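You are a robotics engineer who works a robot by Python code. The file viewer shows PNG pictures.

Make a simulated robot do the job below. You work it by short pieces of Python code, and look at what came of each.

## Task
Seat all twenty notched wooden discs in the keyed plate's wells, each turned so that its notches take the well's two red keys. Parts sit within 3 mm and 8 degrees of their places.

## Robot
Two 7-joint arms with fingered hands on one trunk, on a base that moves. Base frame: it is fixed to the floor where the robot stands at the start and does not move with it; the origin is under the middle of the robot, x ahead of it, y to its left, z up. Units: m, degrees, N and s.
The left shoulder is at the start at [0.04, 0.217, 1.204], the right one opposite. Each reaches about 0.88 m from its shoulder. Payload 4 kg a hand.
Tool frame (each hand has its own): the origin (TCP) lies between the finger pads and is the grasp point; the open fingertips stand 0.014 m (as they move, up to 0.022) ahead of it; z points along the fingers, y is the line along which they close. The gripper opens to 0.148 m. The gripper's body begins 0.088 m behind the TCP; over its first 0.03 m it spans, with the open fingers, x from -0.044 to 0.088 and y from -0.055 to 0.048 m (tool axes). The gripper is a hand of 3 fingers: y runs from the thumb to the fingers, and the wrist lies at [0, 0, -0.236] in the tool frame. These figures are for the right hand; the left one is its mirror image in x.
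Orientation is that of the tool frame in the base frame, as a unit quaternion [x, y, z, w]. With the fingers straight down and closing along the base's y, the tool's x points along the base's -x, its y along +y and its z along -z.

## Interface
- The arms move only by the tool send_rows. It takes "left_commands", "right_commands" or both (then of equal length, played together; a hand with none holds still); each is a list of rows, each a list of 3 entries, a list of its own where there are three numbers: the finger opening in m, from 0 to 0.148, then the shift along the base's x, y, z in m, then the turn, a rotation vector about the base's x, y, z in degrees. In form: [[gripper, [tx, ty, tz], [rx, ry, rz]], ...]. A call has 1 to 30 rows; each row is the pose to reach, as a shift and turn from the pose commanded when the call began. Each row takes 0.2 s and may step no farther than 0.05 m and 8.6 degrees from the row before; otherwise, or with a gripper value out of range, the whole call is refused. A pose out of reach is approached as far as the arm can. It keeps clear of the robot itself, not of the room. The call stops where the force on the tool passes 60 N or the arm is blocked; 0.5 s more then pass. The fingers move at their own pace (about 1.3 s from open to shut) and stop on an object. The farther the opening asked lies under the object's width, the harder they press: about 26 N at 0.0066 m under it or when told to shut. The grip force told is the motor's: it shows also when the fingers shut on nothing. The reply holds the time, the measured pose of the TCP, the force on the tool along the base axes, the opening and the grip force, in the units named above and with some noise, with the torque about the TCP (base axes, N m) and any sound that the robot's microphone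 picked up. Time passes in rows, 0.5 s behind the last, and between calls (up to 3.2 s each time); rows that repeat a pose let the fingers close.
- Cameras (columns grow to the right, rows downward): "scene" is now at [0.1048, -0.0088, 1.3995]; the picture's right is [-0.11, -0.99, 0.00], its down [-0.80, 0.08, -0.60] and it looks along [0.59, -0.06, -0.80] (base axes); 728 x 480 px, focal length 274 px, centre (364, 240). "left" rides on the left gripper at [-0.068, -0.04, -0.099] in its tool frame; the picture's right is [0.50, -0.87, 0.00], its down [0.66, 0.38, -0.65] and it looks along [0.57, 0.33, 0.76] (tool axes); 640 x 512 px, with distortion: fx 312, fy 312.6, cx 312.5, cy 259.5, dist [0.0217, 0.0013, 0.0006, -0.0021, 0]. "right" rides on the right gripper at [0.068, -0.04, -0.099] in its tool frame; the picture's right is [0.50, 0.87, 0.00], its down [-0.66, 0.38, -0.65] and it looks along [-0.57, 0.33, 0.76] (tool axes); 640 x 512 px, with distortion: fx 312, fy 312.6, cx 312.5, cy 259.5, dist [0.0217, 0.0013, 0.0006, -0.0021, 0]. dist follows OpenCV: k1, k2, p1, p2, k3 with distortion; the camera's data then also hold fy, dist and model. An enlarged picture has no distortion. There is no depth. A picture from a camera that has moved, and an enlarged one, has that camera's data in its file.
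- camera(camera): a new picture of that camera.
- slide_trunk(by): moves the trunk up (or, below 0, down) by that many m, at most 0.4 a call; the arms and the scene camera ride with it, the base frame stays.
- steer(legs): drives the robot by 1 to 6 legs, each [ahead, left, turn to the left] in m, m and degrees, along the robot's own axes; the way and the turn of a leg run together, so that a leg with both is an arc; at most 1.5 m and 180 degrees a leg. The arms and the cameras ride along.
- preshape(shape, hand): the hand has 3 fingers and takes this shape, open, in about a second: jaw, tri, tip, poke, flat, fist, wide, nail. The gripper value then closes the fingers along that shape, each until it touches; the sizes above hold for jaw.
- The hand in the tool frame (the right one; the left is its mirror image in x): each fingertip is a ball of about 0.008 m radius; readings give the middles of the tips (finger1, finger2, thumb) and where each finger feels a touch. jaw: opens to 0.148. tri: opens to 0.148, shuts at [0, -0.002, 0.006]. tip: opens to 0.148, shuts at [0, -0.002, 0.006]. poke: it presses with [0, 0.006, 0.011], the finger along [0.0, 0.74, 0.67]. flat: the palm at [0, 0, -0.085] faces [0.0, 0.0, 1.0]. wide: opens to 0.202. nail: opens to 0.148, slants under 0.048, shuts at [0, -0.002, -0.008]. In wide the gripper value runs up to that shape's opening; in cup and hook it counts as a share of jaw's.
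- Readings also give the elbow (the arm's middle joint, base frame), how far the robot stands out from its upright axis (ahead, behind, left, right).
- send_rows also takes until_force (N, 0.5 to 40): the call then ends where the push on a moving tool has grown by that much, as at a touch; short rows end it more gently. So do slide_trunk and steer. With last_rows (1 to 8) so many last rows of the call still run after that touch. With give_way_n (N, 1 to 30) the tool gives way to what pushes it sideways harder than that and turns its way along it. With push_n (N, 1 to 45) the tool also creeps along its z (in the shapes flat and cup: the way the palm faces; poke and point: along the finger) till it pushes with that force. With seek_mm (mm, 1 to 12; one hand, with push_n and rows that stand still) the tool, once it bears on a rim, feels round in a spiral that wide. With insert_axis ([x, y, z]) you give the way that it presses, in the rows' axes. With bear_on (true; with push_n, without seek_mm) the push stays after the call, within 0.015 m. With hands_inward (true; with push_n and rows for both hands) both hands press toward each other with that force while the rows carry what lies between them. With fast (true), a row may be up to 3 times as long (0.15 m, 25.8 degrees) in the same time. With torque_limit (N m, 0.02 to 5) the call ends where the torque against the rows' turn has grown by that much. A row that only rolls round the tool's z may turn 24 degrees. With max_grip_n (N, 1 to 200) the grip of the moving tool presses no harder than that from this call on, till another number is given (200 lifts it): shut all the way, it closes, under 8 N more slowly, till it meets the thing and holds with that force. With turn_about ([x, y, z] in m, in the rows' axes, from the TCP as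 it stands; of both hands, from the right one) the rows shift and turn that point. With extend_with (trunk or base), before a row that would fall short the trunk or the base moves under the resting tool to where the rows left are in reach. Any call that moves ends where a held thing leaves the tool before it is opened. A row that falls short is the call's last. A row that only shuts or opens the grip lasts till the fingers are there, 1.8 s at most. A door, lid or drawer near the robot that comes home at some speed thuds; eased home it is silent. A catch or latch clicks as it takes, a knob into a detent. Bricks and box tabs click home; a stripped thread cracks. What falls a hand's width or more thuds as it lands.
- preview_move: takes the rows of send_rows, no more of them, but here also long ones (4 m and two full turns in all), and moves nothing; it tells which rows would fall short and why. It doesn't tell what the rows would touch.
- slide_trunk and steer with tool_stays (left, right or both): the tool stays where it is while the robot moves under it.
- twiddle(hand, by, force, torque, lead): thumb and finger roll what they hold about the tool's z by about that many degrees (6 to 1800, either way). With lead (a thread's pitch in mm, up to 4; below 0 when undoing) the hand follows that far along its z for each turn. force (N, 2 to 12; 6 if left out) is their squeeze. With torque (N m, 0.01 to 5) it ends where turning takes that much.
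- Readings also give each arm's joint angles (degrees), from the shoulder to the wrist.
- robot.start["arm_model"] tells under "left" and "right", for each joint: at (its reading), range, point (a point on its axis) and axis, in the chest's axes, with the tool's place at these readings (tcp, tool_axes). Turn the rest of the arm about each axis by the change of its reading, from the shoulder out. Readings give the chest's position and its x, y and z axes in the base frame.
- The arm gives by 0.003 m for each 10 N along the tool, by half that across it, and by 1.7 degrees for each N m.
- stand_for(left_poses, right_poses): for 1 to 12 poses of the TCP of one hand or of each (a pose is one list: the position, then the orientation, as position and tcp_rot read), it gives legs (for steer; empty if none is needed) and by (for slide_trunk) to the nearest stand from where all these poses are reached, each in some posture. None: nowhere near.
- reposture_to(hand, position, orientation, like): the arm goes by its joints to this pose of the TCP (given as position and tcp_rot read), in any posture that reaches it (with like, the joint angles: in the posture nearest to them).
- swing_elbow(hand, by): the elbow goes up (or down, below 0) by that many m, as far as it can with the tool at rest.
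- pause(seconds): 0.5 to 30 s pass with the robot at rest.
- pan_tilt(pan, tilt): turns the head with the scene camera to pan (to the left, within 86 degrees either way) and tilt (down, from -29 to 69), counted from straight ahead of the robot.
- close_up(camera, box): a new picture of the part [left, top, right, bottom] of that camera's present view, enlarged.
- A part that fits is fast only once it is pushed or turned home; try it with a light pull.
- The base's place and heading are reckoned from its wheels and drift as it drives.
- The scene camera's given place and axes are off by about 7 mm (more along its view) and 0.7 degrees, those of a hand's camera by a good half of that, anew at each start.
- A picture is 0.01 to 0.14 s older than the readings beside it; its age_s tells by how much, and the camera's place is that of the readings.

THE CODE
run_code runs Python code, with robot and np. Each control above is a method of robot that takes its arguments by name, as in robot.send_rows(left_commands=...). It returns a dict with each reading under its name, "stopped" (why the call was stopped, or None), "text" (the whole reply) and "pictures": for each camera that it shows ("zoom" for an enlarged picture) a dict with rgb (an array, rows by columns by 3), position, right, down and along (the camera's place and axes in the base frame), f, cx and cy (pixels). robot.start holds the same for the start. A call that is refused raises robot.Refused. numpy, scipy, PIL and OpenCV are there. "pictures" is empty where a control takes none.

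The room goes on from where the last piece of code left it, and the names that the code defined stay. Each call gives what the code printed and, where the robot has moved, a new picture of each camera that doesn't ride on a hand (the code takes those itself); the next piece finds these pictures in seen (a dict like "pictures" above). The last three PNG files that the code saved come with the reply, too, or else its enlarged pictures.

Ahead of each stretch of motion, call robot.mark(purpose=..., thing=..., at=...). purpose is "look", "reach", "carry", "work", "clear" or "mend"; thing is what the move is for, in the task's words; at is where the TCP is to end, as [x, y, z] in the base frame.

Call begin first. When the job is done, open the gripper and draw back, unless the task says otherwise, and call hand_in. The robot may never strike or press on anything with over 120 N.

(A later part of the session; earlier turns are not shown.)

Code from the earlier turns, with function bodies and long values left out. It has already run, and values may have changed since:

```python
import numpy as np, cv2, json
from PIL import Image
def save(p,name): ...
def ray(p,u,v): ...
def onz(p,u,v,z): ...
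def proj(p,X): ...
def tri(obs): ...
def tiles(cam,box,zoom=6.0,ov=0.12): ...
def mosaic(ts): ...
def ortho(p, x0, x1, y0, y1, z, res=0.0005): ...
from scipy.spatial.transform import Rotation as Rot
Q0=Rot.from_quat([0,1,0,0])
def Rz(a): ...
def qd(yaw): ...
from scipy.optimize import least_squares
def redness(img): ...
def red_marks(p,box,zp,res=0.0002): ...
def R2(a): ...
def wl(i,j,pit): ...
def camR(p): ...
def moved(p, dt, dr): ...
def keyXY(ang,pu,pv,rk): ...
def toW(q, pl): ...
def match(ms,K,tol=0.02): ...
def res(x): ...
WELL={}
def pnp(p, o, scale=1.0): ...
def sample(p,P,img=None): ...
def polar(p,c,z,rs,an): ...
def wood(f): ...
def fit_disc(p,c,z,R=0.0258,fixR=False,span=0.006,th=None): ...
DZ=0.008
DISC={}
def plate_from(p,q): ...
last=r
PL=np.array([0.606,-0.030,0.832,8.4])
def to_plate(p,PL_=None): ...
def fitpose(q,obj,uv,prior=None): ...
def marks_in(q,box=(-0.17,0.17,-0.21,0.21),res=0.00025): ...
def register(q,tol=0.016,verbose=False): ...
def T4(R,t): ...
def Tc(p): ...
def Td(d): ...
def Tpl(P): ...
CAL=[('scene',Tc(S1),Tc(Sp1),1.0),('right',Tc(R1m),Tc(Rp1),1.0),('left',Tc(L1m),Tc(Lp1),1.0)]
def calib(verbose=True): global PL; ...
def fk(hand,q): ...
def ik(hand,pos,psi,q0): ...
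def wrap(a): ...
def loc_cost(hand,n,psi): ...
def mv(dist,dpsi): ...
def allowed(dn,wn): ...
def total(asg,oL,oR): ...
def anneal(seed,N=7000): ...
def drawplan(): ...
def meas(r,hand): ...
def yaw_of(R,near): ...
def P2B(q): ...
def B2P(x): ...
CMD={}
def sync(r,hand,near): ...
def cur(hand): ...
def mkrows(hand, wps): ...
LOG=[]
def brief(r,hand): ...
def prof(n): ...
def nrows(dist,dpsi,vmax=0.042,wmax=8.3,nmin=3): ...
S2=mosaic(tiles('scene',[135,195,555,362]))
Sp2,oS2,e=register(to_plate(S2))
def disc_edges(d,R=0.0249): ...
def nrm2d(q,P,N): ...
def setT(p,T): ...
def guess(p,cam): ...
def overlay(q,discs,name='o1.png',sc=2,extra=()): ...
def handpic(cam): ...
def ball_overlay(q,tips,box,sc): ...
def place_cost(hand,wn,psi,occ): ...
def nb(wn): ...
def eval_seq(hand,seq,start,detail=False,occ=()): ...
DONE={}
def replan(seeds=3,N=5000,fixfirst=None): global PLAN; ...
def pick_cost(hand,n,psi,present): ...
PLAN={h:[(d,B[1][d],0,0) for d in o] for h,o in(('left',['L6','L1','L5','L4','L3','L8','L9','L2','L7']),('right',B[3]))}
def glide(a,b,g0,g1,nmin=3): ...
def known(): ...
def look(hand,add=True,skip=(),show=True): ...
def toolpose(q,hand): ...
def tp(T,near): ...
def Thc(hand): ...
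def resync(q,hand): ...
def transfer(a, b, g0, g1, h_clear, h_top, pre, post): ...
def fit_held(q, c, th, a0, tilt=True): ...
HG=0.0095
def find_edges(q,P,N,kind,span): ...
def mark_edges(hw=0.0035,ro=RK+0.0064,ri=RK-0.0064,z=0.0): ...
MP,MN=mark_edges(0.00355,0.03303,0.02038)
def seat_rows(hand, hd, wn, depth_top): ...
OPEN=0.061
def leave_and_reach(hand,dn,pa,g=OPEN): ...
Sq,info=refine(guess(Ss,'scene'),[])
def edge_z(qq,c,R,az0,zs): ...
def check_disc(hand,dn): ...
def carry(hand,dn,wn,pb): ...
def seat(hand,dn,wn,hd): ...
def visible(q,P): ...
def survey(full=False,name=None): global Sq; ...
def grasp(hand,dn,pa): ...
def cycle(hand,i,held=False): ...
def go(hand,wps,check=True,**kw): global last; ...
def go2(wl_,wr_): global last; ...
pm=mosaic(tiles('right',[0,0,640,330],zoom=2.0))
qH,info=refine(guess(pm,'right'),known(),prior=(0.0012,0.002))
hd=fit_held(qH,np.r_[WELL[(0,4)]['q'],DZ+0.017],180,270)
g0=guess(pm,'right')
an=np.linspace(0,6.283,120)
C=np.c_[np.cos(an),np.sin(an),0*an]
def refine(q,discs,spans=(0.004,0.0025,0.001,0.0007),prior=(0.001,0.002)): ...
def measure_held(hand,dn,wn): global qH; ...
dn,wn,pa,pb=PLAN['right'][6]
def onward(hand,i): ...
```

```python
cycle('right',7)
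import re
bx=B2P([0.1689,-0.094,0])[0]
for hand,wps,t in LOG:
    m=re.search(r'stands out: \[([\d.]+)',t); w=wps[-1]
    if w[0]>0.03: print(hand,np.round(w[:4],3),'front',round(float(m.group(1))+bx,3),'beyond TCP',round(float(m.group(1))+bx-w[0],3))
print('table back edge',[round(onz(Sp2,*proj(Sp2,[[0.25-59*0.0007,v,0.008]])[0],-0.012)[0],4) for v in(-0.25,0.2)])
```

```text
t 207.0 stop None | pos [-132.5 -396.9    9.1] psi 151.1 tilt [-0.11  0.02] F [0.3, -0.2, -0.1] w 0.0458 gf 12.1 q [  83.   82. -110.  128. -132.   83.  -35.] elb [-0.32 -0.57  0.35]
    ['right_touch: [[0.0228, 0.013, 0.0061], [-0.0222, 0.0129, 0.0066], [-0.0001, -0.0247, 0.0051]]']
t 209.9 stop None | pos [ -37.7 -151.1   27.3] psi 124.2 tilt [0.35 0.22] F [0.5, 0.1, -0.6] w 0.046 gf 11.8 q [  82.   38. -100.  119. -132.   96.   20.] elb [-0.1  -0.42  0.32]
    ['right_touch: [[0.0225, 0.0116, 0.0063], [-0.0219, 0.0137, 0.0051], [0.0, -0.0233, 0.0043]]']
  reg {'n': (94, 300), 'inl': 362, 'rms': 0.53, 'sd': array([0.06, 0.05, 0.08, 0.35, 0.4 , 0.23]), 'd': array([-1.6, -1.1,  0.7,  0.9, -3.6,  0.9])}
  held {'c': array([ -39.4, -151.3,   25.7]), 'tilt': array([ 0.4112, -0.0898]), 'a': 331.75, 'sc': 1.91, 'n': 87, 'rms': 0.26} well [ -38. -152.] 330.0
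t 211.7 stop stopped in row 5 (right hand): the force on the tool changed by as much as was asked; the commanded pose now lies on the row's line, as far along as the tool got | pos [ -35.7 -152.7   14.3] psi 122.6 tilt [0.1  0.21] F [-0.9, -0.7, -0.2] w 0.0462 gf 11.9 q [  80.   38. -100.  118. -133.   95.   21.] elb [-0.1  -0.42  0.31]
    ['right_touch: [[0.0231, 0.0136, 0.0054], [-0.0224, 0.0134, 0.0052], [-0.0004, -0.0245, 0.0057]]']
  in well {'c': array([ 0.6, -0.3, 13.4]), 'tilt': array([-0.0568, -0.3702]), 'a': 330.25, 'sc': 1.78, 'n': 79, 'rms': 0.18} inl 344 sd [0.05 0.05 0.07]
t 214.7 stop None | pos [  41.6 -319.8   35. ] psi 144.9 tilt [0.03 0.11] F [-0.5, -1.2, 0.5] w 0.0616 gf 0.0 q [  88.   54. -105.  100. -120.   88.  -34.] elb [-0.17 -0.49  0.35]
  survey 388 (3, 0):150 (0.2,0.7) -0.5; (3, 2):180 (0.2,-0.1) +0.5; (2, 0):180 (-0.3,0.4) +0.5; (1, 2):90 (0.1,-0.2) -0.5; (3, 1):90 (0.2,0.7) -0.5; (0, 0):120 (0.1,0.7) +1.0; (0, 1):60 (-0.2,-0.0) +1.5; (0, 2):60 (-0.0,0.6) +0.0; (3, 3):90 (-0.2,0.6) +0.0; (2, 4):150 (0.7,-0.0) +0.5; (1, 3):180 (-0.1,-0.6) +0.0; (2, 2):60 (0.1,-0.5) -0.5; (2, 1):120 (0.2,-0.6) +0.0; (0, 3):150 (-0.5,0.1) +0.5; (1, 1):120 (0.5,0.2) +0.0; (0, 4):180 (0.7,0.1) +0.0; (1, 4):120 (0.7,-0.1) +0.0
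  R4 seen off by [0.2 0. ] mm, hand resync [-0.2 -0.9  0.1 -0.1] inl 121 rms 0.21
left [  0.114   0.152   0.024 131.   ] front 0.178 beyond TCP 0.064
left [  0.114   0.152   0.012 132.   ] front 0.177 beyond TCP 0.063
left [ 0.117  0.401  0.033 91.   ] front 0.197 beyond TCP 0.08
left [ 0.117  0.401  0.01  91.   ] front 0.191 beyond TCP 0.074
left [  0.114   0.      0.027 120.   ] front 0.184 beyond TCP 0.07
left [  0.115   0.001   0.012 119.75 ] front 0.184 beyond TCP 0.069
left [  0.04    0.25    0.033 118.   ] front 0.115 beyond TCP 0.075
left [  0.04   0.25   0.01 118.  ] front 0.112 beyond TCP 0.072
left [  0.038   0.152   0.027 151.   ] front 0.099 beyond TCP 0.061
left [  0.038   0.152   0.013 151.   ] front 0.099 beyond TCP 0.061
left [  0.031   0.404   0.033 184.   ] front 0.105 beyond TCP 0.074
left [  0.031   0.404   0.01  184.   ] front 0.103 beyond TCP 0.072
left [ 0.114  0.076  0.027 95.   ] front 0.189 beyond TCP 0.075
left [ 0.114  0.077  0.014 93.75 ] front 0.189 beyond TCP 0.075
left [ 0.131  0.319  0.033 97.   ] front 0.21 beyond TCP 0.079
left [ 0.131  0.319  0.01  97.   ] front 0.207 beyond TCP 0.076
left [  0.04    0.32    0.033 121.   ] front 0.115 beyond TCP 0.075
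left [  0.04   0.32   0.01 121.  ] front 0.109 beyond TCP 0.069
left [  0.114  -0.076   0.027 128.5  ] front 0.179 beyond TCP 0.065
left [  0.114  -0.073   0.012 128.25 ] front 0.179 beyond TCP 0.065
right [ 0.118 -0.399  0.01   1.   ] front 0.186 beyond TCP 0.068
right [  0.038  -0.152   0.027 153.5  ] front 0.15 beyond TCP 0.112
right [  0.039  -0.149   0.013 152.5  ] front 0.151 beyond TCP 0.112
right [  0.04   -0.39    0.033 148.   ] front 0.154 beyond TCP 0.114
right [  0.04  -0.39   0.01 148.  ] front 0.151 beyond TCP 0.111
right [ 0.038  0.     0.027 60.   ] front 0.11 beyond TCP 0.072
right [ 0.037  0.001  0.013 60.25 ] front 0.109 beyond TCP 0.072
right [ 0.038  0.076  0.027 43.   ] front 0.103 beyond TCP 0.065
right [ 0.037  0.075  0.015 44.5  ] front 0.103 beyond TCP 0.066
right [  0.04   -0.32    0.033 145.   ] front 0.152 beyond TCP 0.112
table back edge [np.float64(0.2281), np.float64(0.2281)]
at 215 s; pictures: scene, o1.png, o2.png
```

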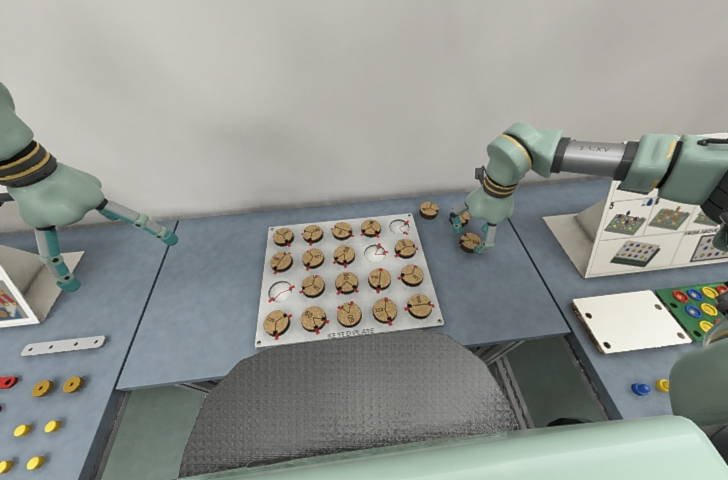

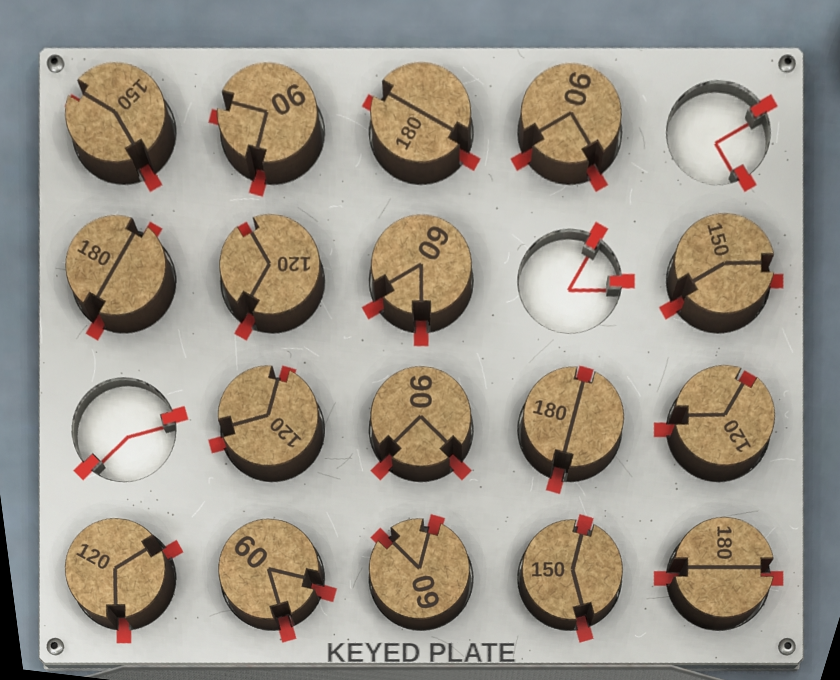

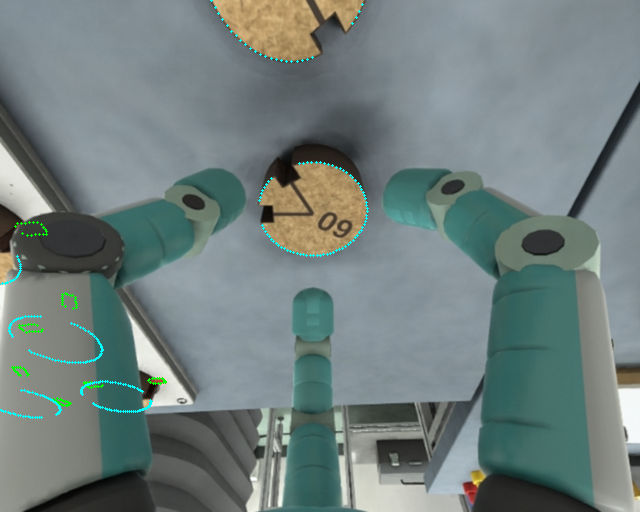

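```python
pl_=robot.camera(camera='left')['pictures']['left']; ql,info=refine(guess(pl_,'left'),known()); print(info,ql['position'])
im=cv2.resize(pl_['rgb'],None,fx=2,fy=2,interpolation=cv2.INTER_CUBIC)
Image.fromarray(im).save('o1.png')
g=cv2.cvtColor(S2['rgb'],cv2.COLOR_RGB2GRAY)
s0=robot.camera(camera='scene')['pictures']['scene']['rgb']
Image.fromarray(cv2.resize(np.clip((s0.astype(float)-150)*3+100,0,255).astype(np.uint8),None,fx=2,fy=2)).save('o2.png')
Image.fromarray(cv2.resize(np.clip((pl_['rgb'].astype(float)-170)*3+100,0,255).astype(np.uint8),None,fx=2,fy=2)).save('o3.png')
```

```text
{'n': (219, 1280), 'inl': 1400, 'rms': 0.25, 'sd': array([0.2 , 0.1 , 0.18, 0.25, 0.35, 0.29]), 'd': array([ 0.3, -0.6, -0.9, -2.3, -0.8,  1.2])} [-0.0183  0.4409  0.2953]
at 215 s; pictures: o1.png, o2.png, o3.png
```

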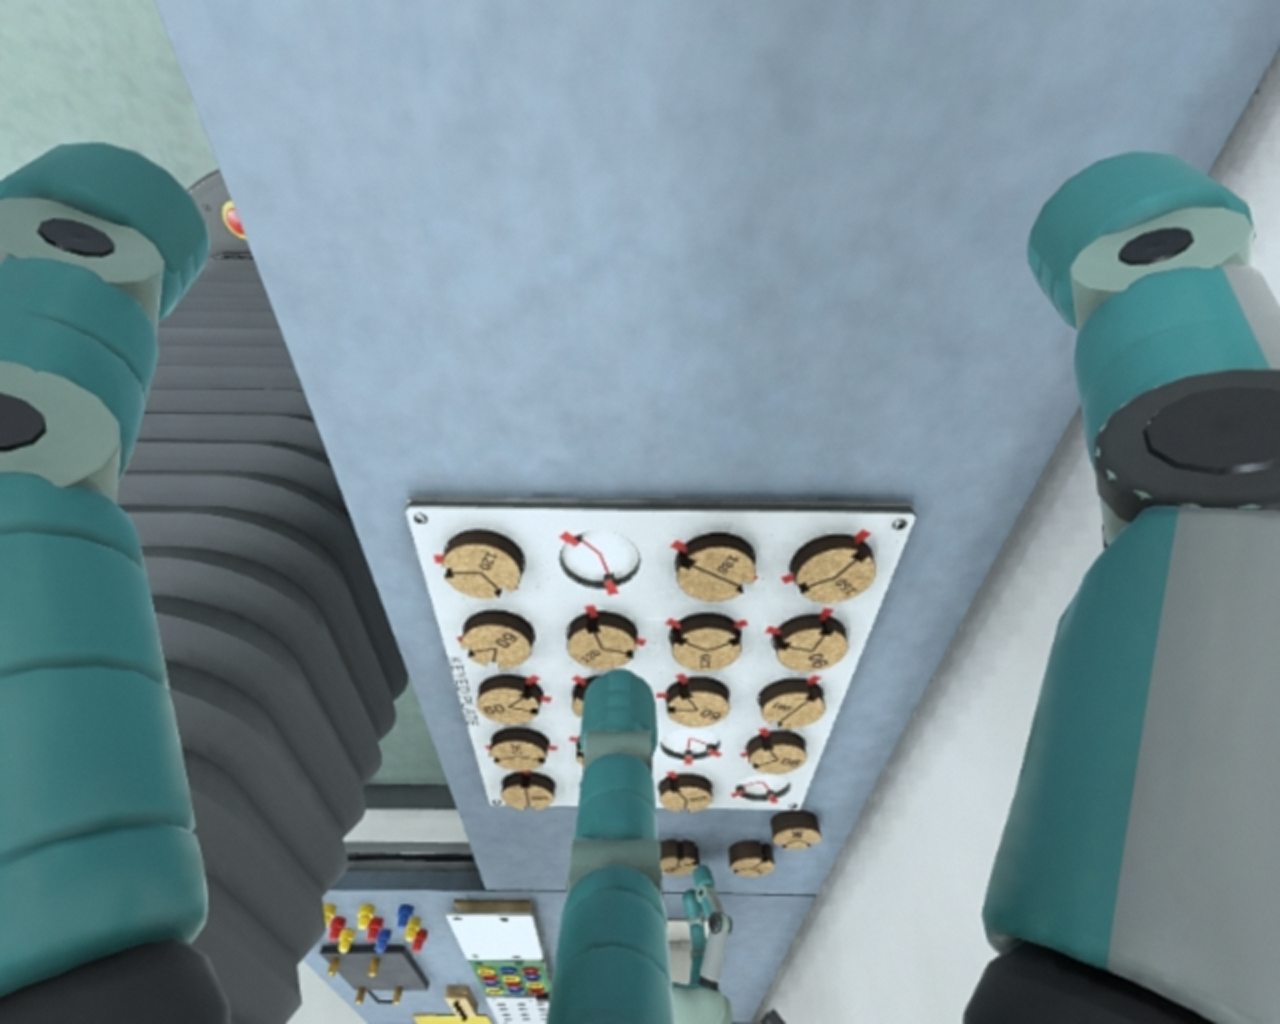

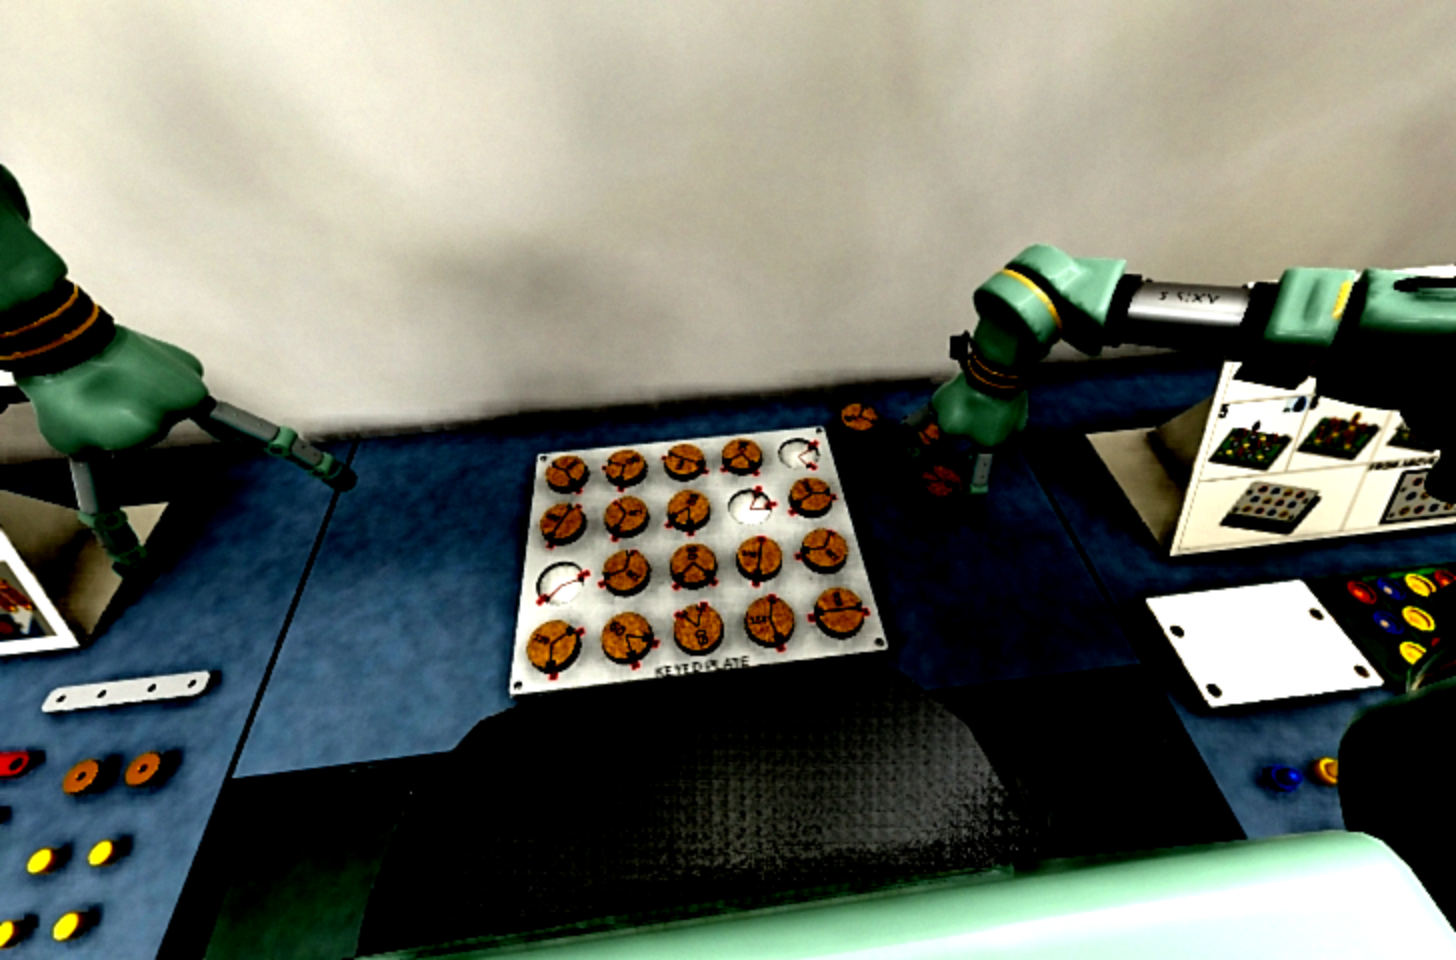

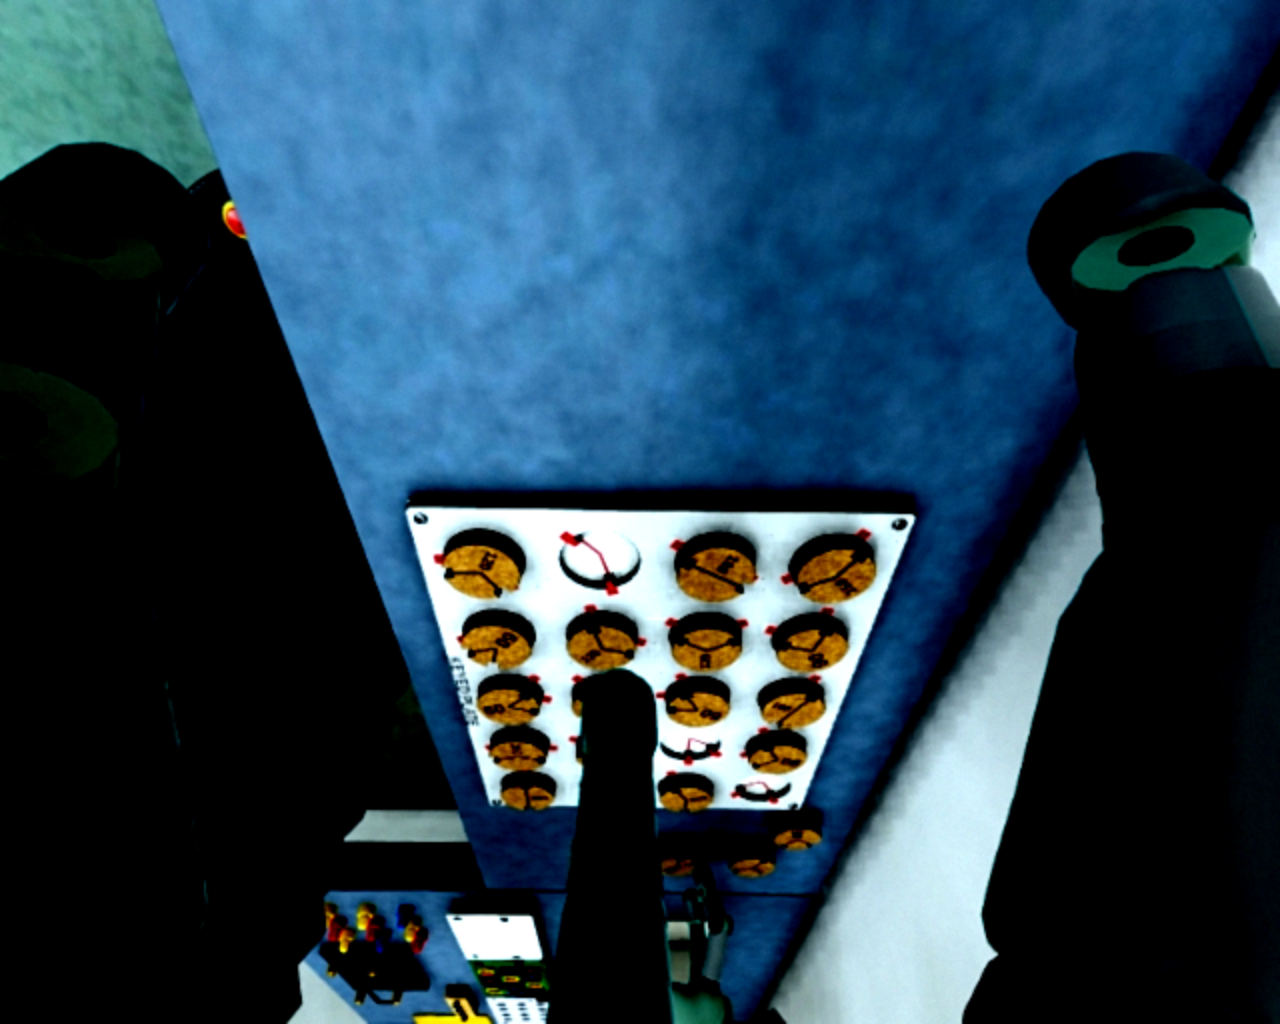

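```python
_R=Rz(25)*Q0
OM=_R.inv().apply(np.radians([0,-3.5,0]))      # lean, in the tool frame
def Rof(w,lam): return Rz(w[3]+PL[3])*Q0*Rot.from_rotvec(OM*lam)
def mkrows(hand,wps):
    c=CMD[hand]; rows=[]
    for w in wps:
        lam=w[5] if len(w)>5 else c.get('lam',0)
        rv=np.degrees((Rof(w,lam)*c['R'].inv()).as_rotvec())
        rows.append([float(w[4]),np.round(P2B(w[:3])-c['p'],5).tolist(),np.round(rv,3).tolist()])
    return rows
def go(hand,wps,check=True,**kw):
    global last
    rows=mkrows(hand,wps)
    if check:
        t=robot.preview_move(**{hand+'_commands':rows})['text']
        if 'every row is in reach' not in t: raise RuntimeError(t)
    r=robot.send_rows(**{hand+'_commands':rows},**kw); last=r; w=wps[-1]; lam=w[5] if len(w)>5 else CMD[hand].get('lam',0)
    CMD[hand]=dict(p=P2B(w[:3]),R=Rof(w,lam),yaw=w[3]+PL[3],g=w[4],lam=lam)
    if r['stopped']:
        if abs(wps[0][3]-w[3])<0.01: CMD[hand]['p']=meas(r,hand)[0]
        else: sync(r,hand,w[3]+PL[3]); CMD[hand].update(g=w[4],lam=lam)
    LOG.append((hand,wps,r['text']))
    return r
def leave_and_reach(hand,dn,pa,g=OPEN,lam=0):
    a=cur(hand); g0=0.058; l0=CMD[hand].get('lam',0)
    robot.mark(purpose='reach',thing='notched wooden disc %d'%DISC[dn]['th'],at=P2B(np.r_[DISC[dn]['q'],HG]).tolist())
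    w=[[*a,g0]]+transfer(a,np.r_[DISC[dn]['q'],0,pa],g0,g,0.034,0.054,[a[2]+0.008,a[2]+0.021],[])
    n=len(w)-3; w=[x+[l0+(lam-l0)*float(np.clip((i-2)/(n-1),0,1))] for i,x in enumerate(w)]
    r=go(hand,w); brief(r,hand); return r
print('tool z in plate frame when leaning',(Rz(25)*Q0*Rot.from_rotvec(OM)).apply([0,0,1]))
dn,wn,pa,pb=PLAN['right'][8]
grasp('right',dn,pa); carry('right',dn,wn,pb); hd,info=measure_held('right',dn,wn)
assert info['inl']>=50 and np.max(info['sd'][:3])<0.5
seat('right',dn,wn,hd)
dn,wn,pa,pb=PLAN['right'][9]; print(dn,wn,pa,pb)
r=leave_and_reach('right',dn,pa,lam=1); print('front',r['stands out'][0]+bx)
survey(name='o1.png'); q=check_disc('right',dn); overlay(q,known(),sc=1,name='o2.png')
```

```text
tool z in plate frame when leaning [ 0.061  -0.     -0.9981]
t 217.4 stop None | pos [  40.9 -318.8    9.4] psi 145.0 tilt [0.03 0.11] F [-0.8, -0.3, 0.6] w 0.0489 gf 11.6 q [  85.   53. -105.   98. -121.   85.  -32.] elb [-0.16 -0.49  0.34]
    ['right_touch: [[0.0223, 0.0131, 0.0056], [-0.0217, 0.0122, 0.0059], [0.0006, -0.0257, 0.005]]']
t 222.7 stop None | pos [ 38.9 -73.8  25.9] psi 31.0 tilt [0. 0.] F [0.2, 0.4, -1.1] w 0.0487 gf 12.2 q [  74.   23.  -85.   98. -140.  109.   97.] elb [-0.07 -0.34  0.28]
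    ['right_touch: [[0.0224, 0.013, 0.0055], [-0.0209, 0.0116, 0.0054], [-0.0002, -0.0259, 0.0052]]']
  reg {'n': (179, 500), 'inl': 625, 'rms': 0.55, 'sd': array([0.06, 0.04, 0.04, 0.22, 0.3 , 0.18]), 'd': array([ 0.6,  0.2,  0.2, -1. ,  1.9,  0.2])}
  held {'c': array([ 39.1, -75.2,  24.7]), 'tilt': array([-0.4073,  0.0732]), 'a': 271.0, 'sc': 1.92, 'n': 82, 'rms': 0.35} well [ 38. -76.] 270.0
t 224.1 stop None | pos [ 38.5 -74.9  14.8] psi 30.1 tilt [-0.22 -0.08] F [-0.1, -0.1, -0.4] w 0.0487 gf 11.7 q [  72.   23.  -86.   97. -141.  108.   98.] elb [-0.08 -0.34  0.27]
    ['right_touch: [[0.0221, 0.0128, 0.0051], [-0.021, 0.0116, 0.0045], [0.0003, -0.0258, 0.0047]]']
  in well {'c': array([-0.2,  0.2, 12.2]), 'tilt': array([-0.3236, -0.1705]), 'a': 270.0, 'sc': 1.79, 'n': 80, 'rms': 0.18} inl 499 sd [0.05 0.04 0.03]
R1 (3, 4) 25.0 0.0
t 227.2 stop None | pos [ 163.2 -243.6   33.9] psi 24.9 tilt [ 0.54 -3.42] F [0.9, 0.5, 0.0] w 0.0589 gf 0.1 q [  77.   33.  -83.   72. -133.  100.   72.] elb [-0.09 -0.39  0.3 ]
front 0.21395743116594657
  survey 363 (3, 0):150 (0.2,0.6) -0.5; (3, 2):180 (0.2,-0.1) +0.5; (2, 0):180 (-0.3,0.4) +0.5; (1, 2):90 (0.1,-0.2) -0.5; (3, 1):90 (0.1,0.7) -0.5; (0, 0):120 (0.1,0.7) +1.0; (0, 1):60 (-0.2,-0.0) +1.5; (0, 2):60 (-0.0,0.6) +0.0; (3, 3):90 (-0.3,0.6) +0.0; (2, 4):150 (0.7,-0.0) +0.5; (1, 3):180 (-0.0,-0.6) +0.0; (2, 2):60 (0.1,-0.5) +0.0; (2, 1):120 (0.2,-0.6) +0.0; (0, 3):150 (-0.5,0.1) +0.0; (1, 1):120 (0.5,0.2) +0.0; (0, 4):180 (0.7,0.1) +0.0; (1, 4):120 (0.7,-0.1) +0.0; (2, 3):60 (-0.4,-0.1) +0.5
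  R1 seen off by [ 0.  -0.2] mm, hand resync [ 0.7  0.7  0.2 -0. ] inl 185 rms 0.22
at 227 s; pictures: scene, o1.png, o2.png
```

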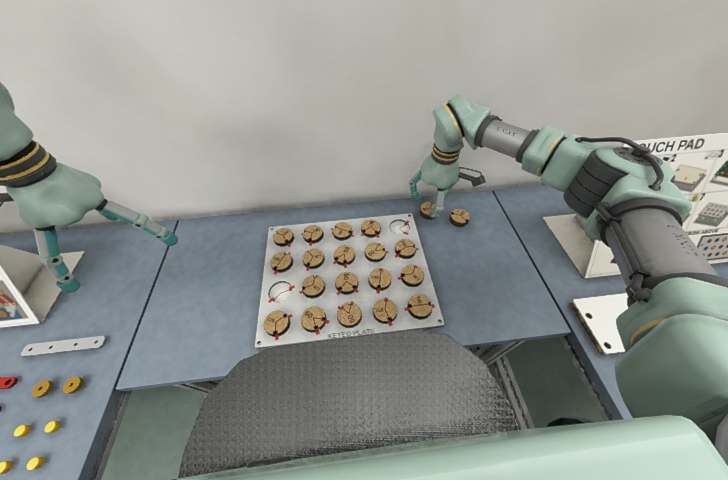

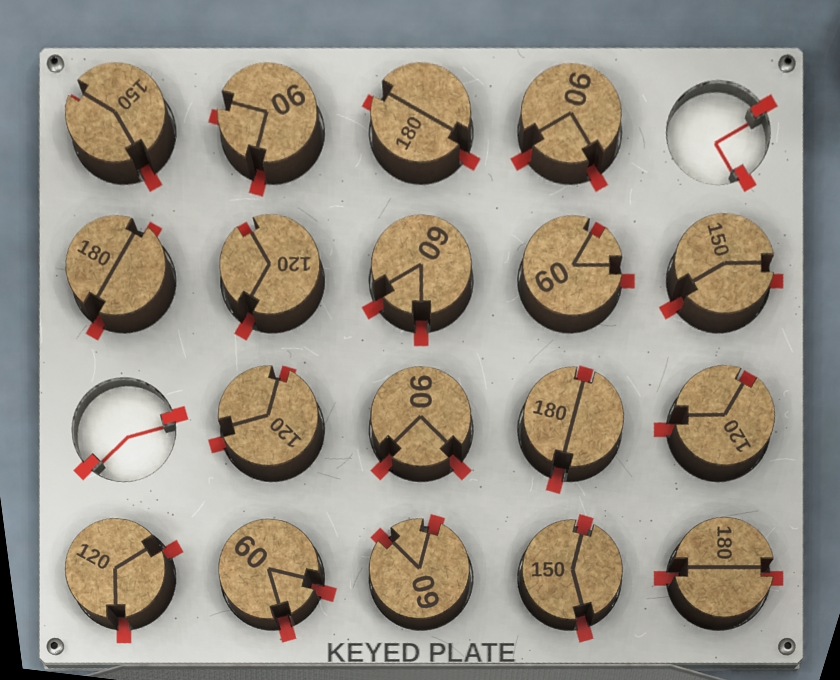

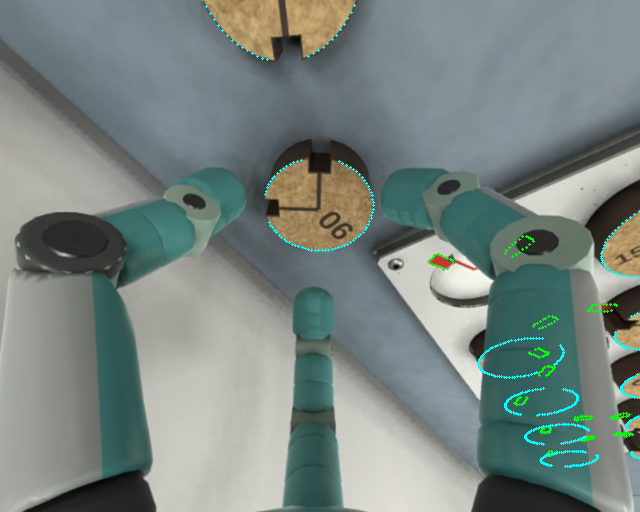

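```python
HG=0.0090
DISC[dn]['q']=DISC[dn]['q']-[0.0003,0]
grasp('right',dn,pa); carry('right',dn,wn,pb); hd,info=measure_held('right',dn,wn); HG=0.0095
overlay(qH,known()+[dict(q=hd['c'][:2],z=hd['c'][2],a=hd['a'],th=90)],sc=1,extra=[(np.r_[WELL[wn]['q'],0]+0.0268*C,(255,0,255)),(hd['c']-[0,0,0.020]+0.025*C,(255,255,0))])
```

```text
t 229.9 stop None | pos [ 161.7 -244.     8.8] psi 25.0 tilt [ 0.55 -3.42] F [-0.4, 0.4, -0.4] w 0.0458 gf 12.3 q [  74.   33.  -83.   70. -134.   97.   73.] elb [-0.1  -0.39  0.28]
    ['right_touch: [[0.0202, 0.0123, 0.0055], [-0.0228, 0.0138, 0.0051], [0.0008, -0.0254, 0.0054]]']
t 232.2 stop None | pos [ 113.4 -150.9   26.6] psi -0.0 tilt [-1.12 -3.53] F [0.4, 0.2, -1.1] w 0.0461 gf 11.6 q [  73.   28.  -81.   85. -143.  108.  112.] elb [-0.08 -0.36  0.28]
    ['right_touch: [[0.0212, 0.012, 0.0058], [-0.0229, 0.0131, 0.0045], [-0.0003, -0.0253, 0.0046]]']
  reg {'n': (43, 169), 'inl': 182, 'rms': 0.43, 'sd': array([0.1 , 0.06, 0.1 , 0.54, 0.78, 0.34]), 'd': array([ 0.6,  0.4,  0.1, -0.9,  2.6,  1.1])}
  held {'c': array([ 115.2, -151.1,   25.5]), 'tilt': array([-0.7946,  0.3698]), 'a': 209.5, 'sc': 1.97, 'n': 84, 'rms': 0.21} well [ 114. -152.] 210.0
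at 232 s; pictures: scene, o1.png
```

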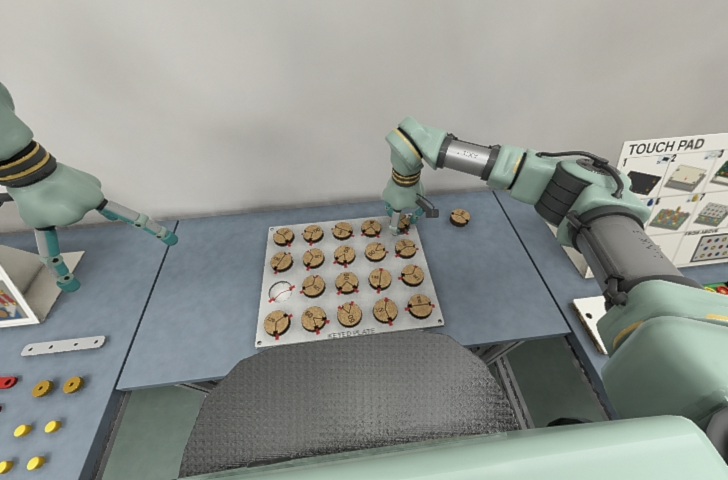

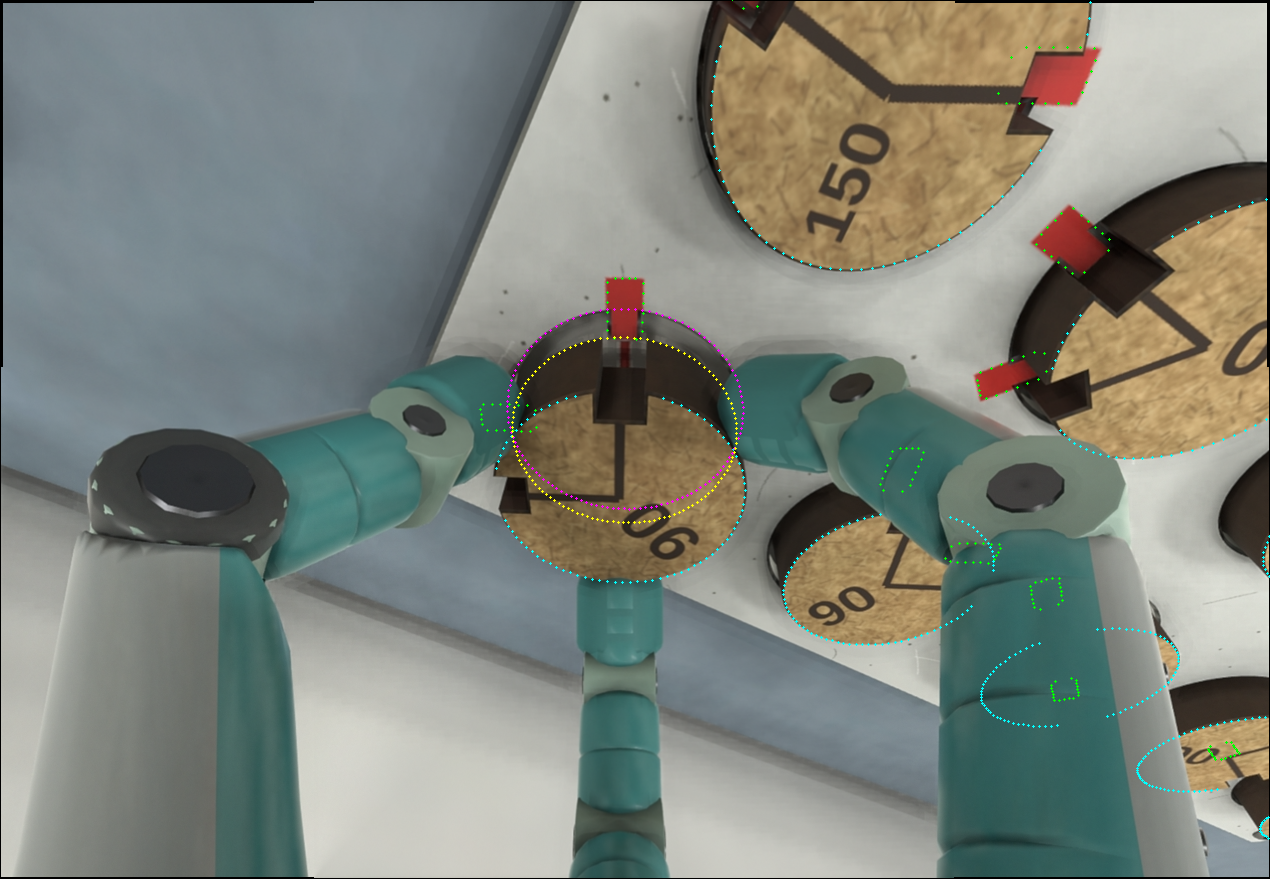

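```python
def seat(hand,dn,wn,hd,top=0.0112,lim=0.0142):
    th=DISC[dn]['th']
    if hd is None or hd['n']<45 or hd['sc']<1.4 or np.linalg.norm(hd['tilt'])>3 or np.linalg.norm(hd['c'][:2]-WELL[wn]['q'])>0.004 or abs(wrap(hd['a']-WELL[wn]['a']))>7: raise RuntimeError(f'held disc odd: {hd}')
    wps,e,da=seat_rows(hand,hd,wn,top)
    robot.mark(purpose='work',thing='notched wooden disc %d'%th,at=P2B(wps[-1][:3]).tolist())
    r=go(hand,wps,until_force=5); brief(r,hand)
    p,q,info=look(hand,add=False,show=False); h2=fit_held(q,np.r_[WELL[wn]['q'],0.0135],th,WELL[wn]['a'])
    print('  in well',h2 and {k:np.round((v-np.r_[WELL[wn]['q'],0])*1e3,1) if k=='c' else v for k,v in h2.items()},'inl',info['inl'],'sd',info['sd'][:3])
    if h2 is None or h2['c'][2]>lim or np.linalg.norm(h2['tilt'])>2.5:
        overlay(q,known()); raise RuntimeError('not seated')
    if r['stopped']: resync(q,hand)
    DONE[wn]=dn; DISC[dn]=dict(q=WELL[wn]['q'].copy(),a=WELL[wn]['a'],th=th,z=None)
seat('right',dn,wn,hd,top=0.0138,lim=0.0162)
onward('right',10)
pl_=mosaic(tiles('left',[190,235,470,420],zoom=4)); ql,info=refine(guess(pl_,'left'),[]); print(info)
def two_view(w):
    out=[]
    for zz in(0.011,0.015):
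        a=fit_disc(Sq,WELL[w]['q'],zz,R=0.0249,fixR=True,span=0.005); b=fit_disc(ql,WELL[w]['q'],zz,R=0.0249,fixR=True,span=0.007)
        if not a or not b: return None
        out.append(a['c']-b['c'])
    d=out[1]-out[0]; t=-(out[0]@d)/(d@d); return round((0.011+t*0.004)*1e3,1),round(np.linalg.norm(out[0]+t*d)*1e3,1),a['n'],b['n']
print({w:two_view(w) for w in[(3,4),(3,3),(2,4),(0,1),(1,4),(0,3)]})
```

```text
t 233.3 stop None | pos [ 113.7 -153.    16.4] psi 0.4 tilt [-1.   -3.41] F [-0.7, -0.6, 0.3] w 0.0462 gf 12.4 q [  72.   28.  -82.   85. -143.  107.  112.] elb [-0.08 -0.36  0.27]
    ['right_touch: [[0.0221, 0.0116, 0.0072], [-0.0222, 0.0127, 0.0047], [-0.0002, -0.0252, 0.0055]]']
  in well {'c': array([ 0.3, -0. , 15. ]), 'tilt': array([-0.8043,  0.5106]), 'a': 210.25, 'sc': 1.88, 'n': 85, 'rms': 0.23} inl 164 sd [0.1  0.05 0.09]
t 237.3 stop None | pos [ 126.  -318.1   34.3] psi -11.2 tilt [0.01 0.23] F [-0.8, 0.0, -0.2] w 0.0604 gf 0.1 q [  74.   43.  -78.   76. -135.  106.  100.] elb [-0.13 -0.44  0.29]
  survey 338 (3, 0):150 (0.2,0.7) -0.5; (3, 2):180 (0.2,-0.1) +0.5; (2, 0):180 (-0.3,0.4) +0.5; (1, 2):90 (0.1,-0.2) -0.5; (3, 1):90 (0.2,0.7) -0.5; (0, 0):120 (0.1,0.7) +1.0; (0, 1):60 (-0.2,-0.1) +1.5; (0, 2):60 (-0.0,0.6) +0.0; (3, 3):90 (-0.3,0.6) +0.0; (2, 4):150 (0.7,0.0) +0.5; (1, 3):180 (-0.1,-0.6) +0.5; (2, 2):60 (0.1,-0.5) -0.5; (2, 1):120 (0.2,-0.6) +0.0; (0, 3):150 (-0.5,0.1) +0.5; (1, 1):120 (0.5,0.2) +0.0; (0, 4):180 (0.7,0.1) +0.0; (1, 4):120 (0.7,-0.1) +0.0; (2, 3):60 (-0.4,-0.1) +0.5; (3, 4):90 (0.5,-0.7) +0.5
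  R2 seen off by [-0.9  0.8] mm, hand resync [-0.5  2.1  0.4 -0.1] inl 96 rms 0.24
{'n': (287, 0), 'inl': 276, 'rms': 0.38, 'sd': array([0.19, 0.09, 0.17, 0.28, 0.35, 0.28]), 'd': array([ 0.2, -0.9, -0.5, -0.1,  0.2,  0.4])}
{(3, 4): (np.float64(12.8), np.float64(0.1), 152, 95), (3, 3): (np.float64(12.8), np.float64(0.0), 156, 112), (2, 4): (np.float64(12.8), np.float64(0.0), 149, 109), (0, 1): (np.float64(12.9), np.float64(0.0), 158, 115), (1, 4): None, (0, 3): (np.float64(12.9), np.float64(0.1), 157, 100)}
at 237 s; pictures: scene, o1.png, o2.png
```

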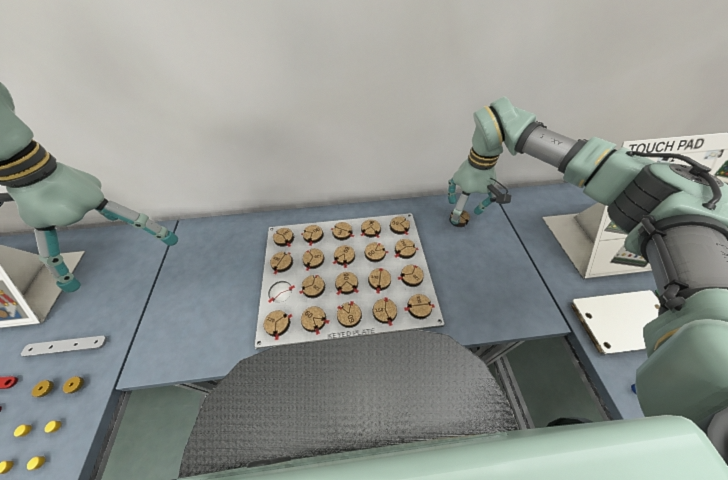

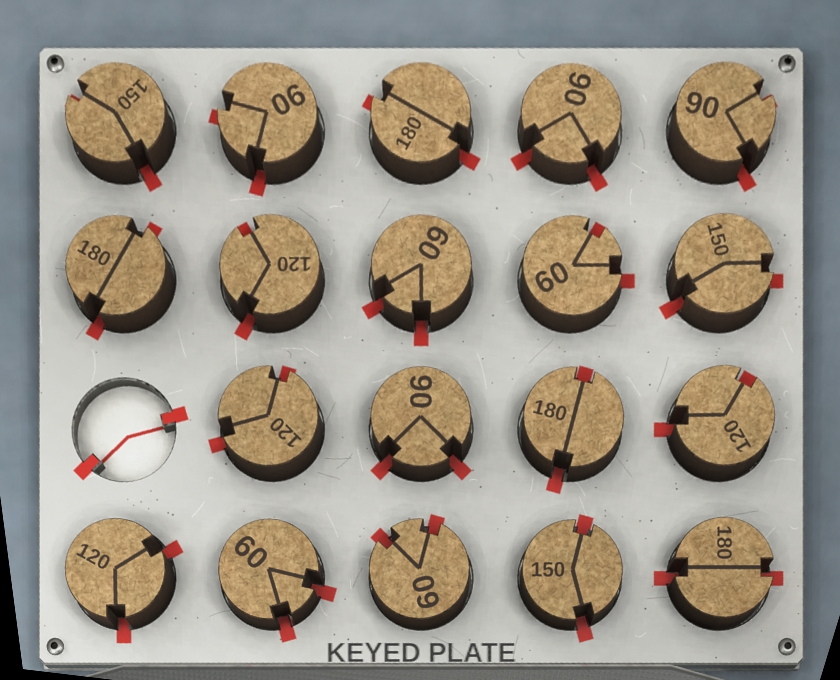

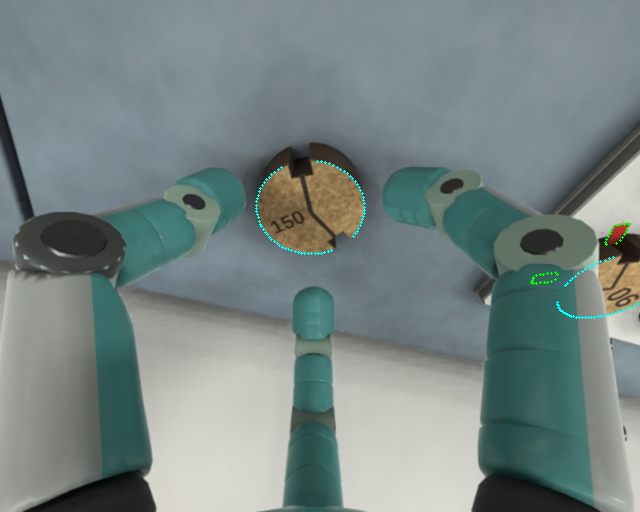

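```python
cycle('right',10); save(robot.close_up(camera='right',box=[120,60,520,380])['pictures']['zoom'],'o1.png')
```

```text
t 240.0 stop None | pos [ 125.6 -320.5   10.3] psi -11.2 tilt [0.01 0.23] F [-0.2, -0.1, 0.4] w 0.0463 gf 11.9 q [  71.   42.  -78.   74. -135.  103.  100.] elb [-0.13 -0.44  0.28]
    ['right_touch: [[0.0207, 0.0126, 0.0045], [-0.0226, 0.0131, 0.0042], [0.0, -0.0254, 0.0065]]']
t 244.7 stop None | pos [-36.8 150.6  26.2] psi 64.1 tilt [-0.02 -0.16] F [-0.5, 0.2, -0.5] w 0.0463 gf 12.2 q [  77.   -9.  -94.   83. -136.  105.   85.] elb [-0.06 -0.13  0.29]
    ['right_touch: [[0.0212, 0.0115, 0.0064], [-0.0236, 0.013, 0.0053], [-0.0002, -0.024, 0.0062]]']
  reg {'n': (63, 188), 'inl': 228, 'rms': 0.71, 'sd': array([0.08, 0.11, 0.07, 0.99, 0.55, 0.25]), 'd': array([ 0.1,  0.3,  1.2, -0.3,  2.7,  0.6])}
  held {'c': array([-37.2, 152.3,  24.7]), 'tilt': array([-0.1221,  0.1908]), 'a': 138.0, 'sc': 1.9, 'n': 84, 'rms': 0.22} well [-38. 152.] 135.0
t 246.1 stop None | pos [-37.3 149.4  13.2] psi 61.2 tilt [-0.16  0.03] F [0.3, -0.3, 1.4] w 0.0464 gf 11.7 q [  76.   -9.  -94.   82. -137.  105.   88.] elb [-0.06 -0.13  0.27]
    ['right_touch: [[0.0207, 0.0119, 0.0054], [-0.0232, 0.0139, 0.0065], [0.0004, -0.0238, 0.0063]]']
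  in well {'c': array([ 0.3,  0. , 12.5]), 'tilt': array([-0.2924,  0.3949]), 'a': 133.75, 'sc': 1.85, 'n': 82, 'rms': 0.18} inl 190 sd [0.07 0.1  0.07]
at 246 s; pictures: scene, o1.png
```

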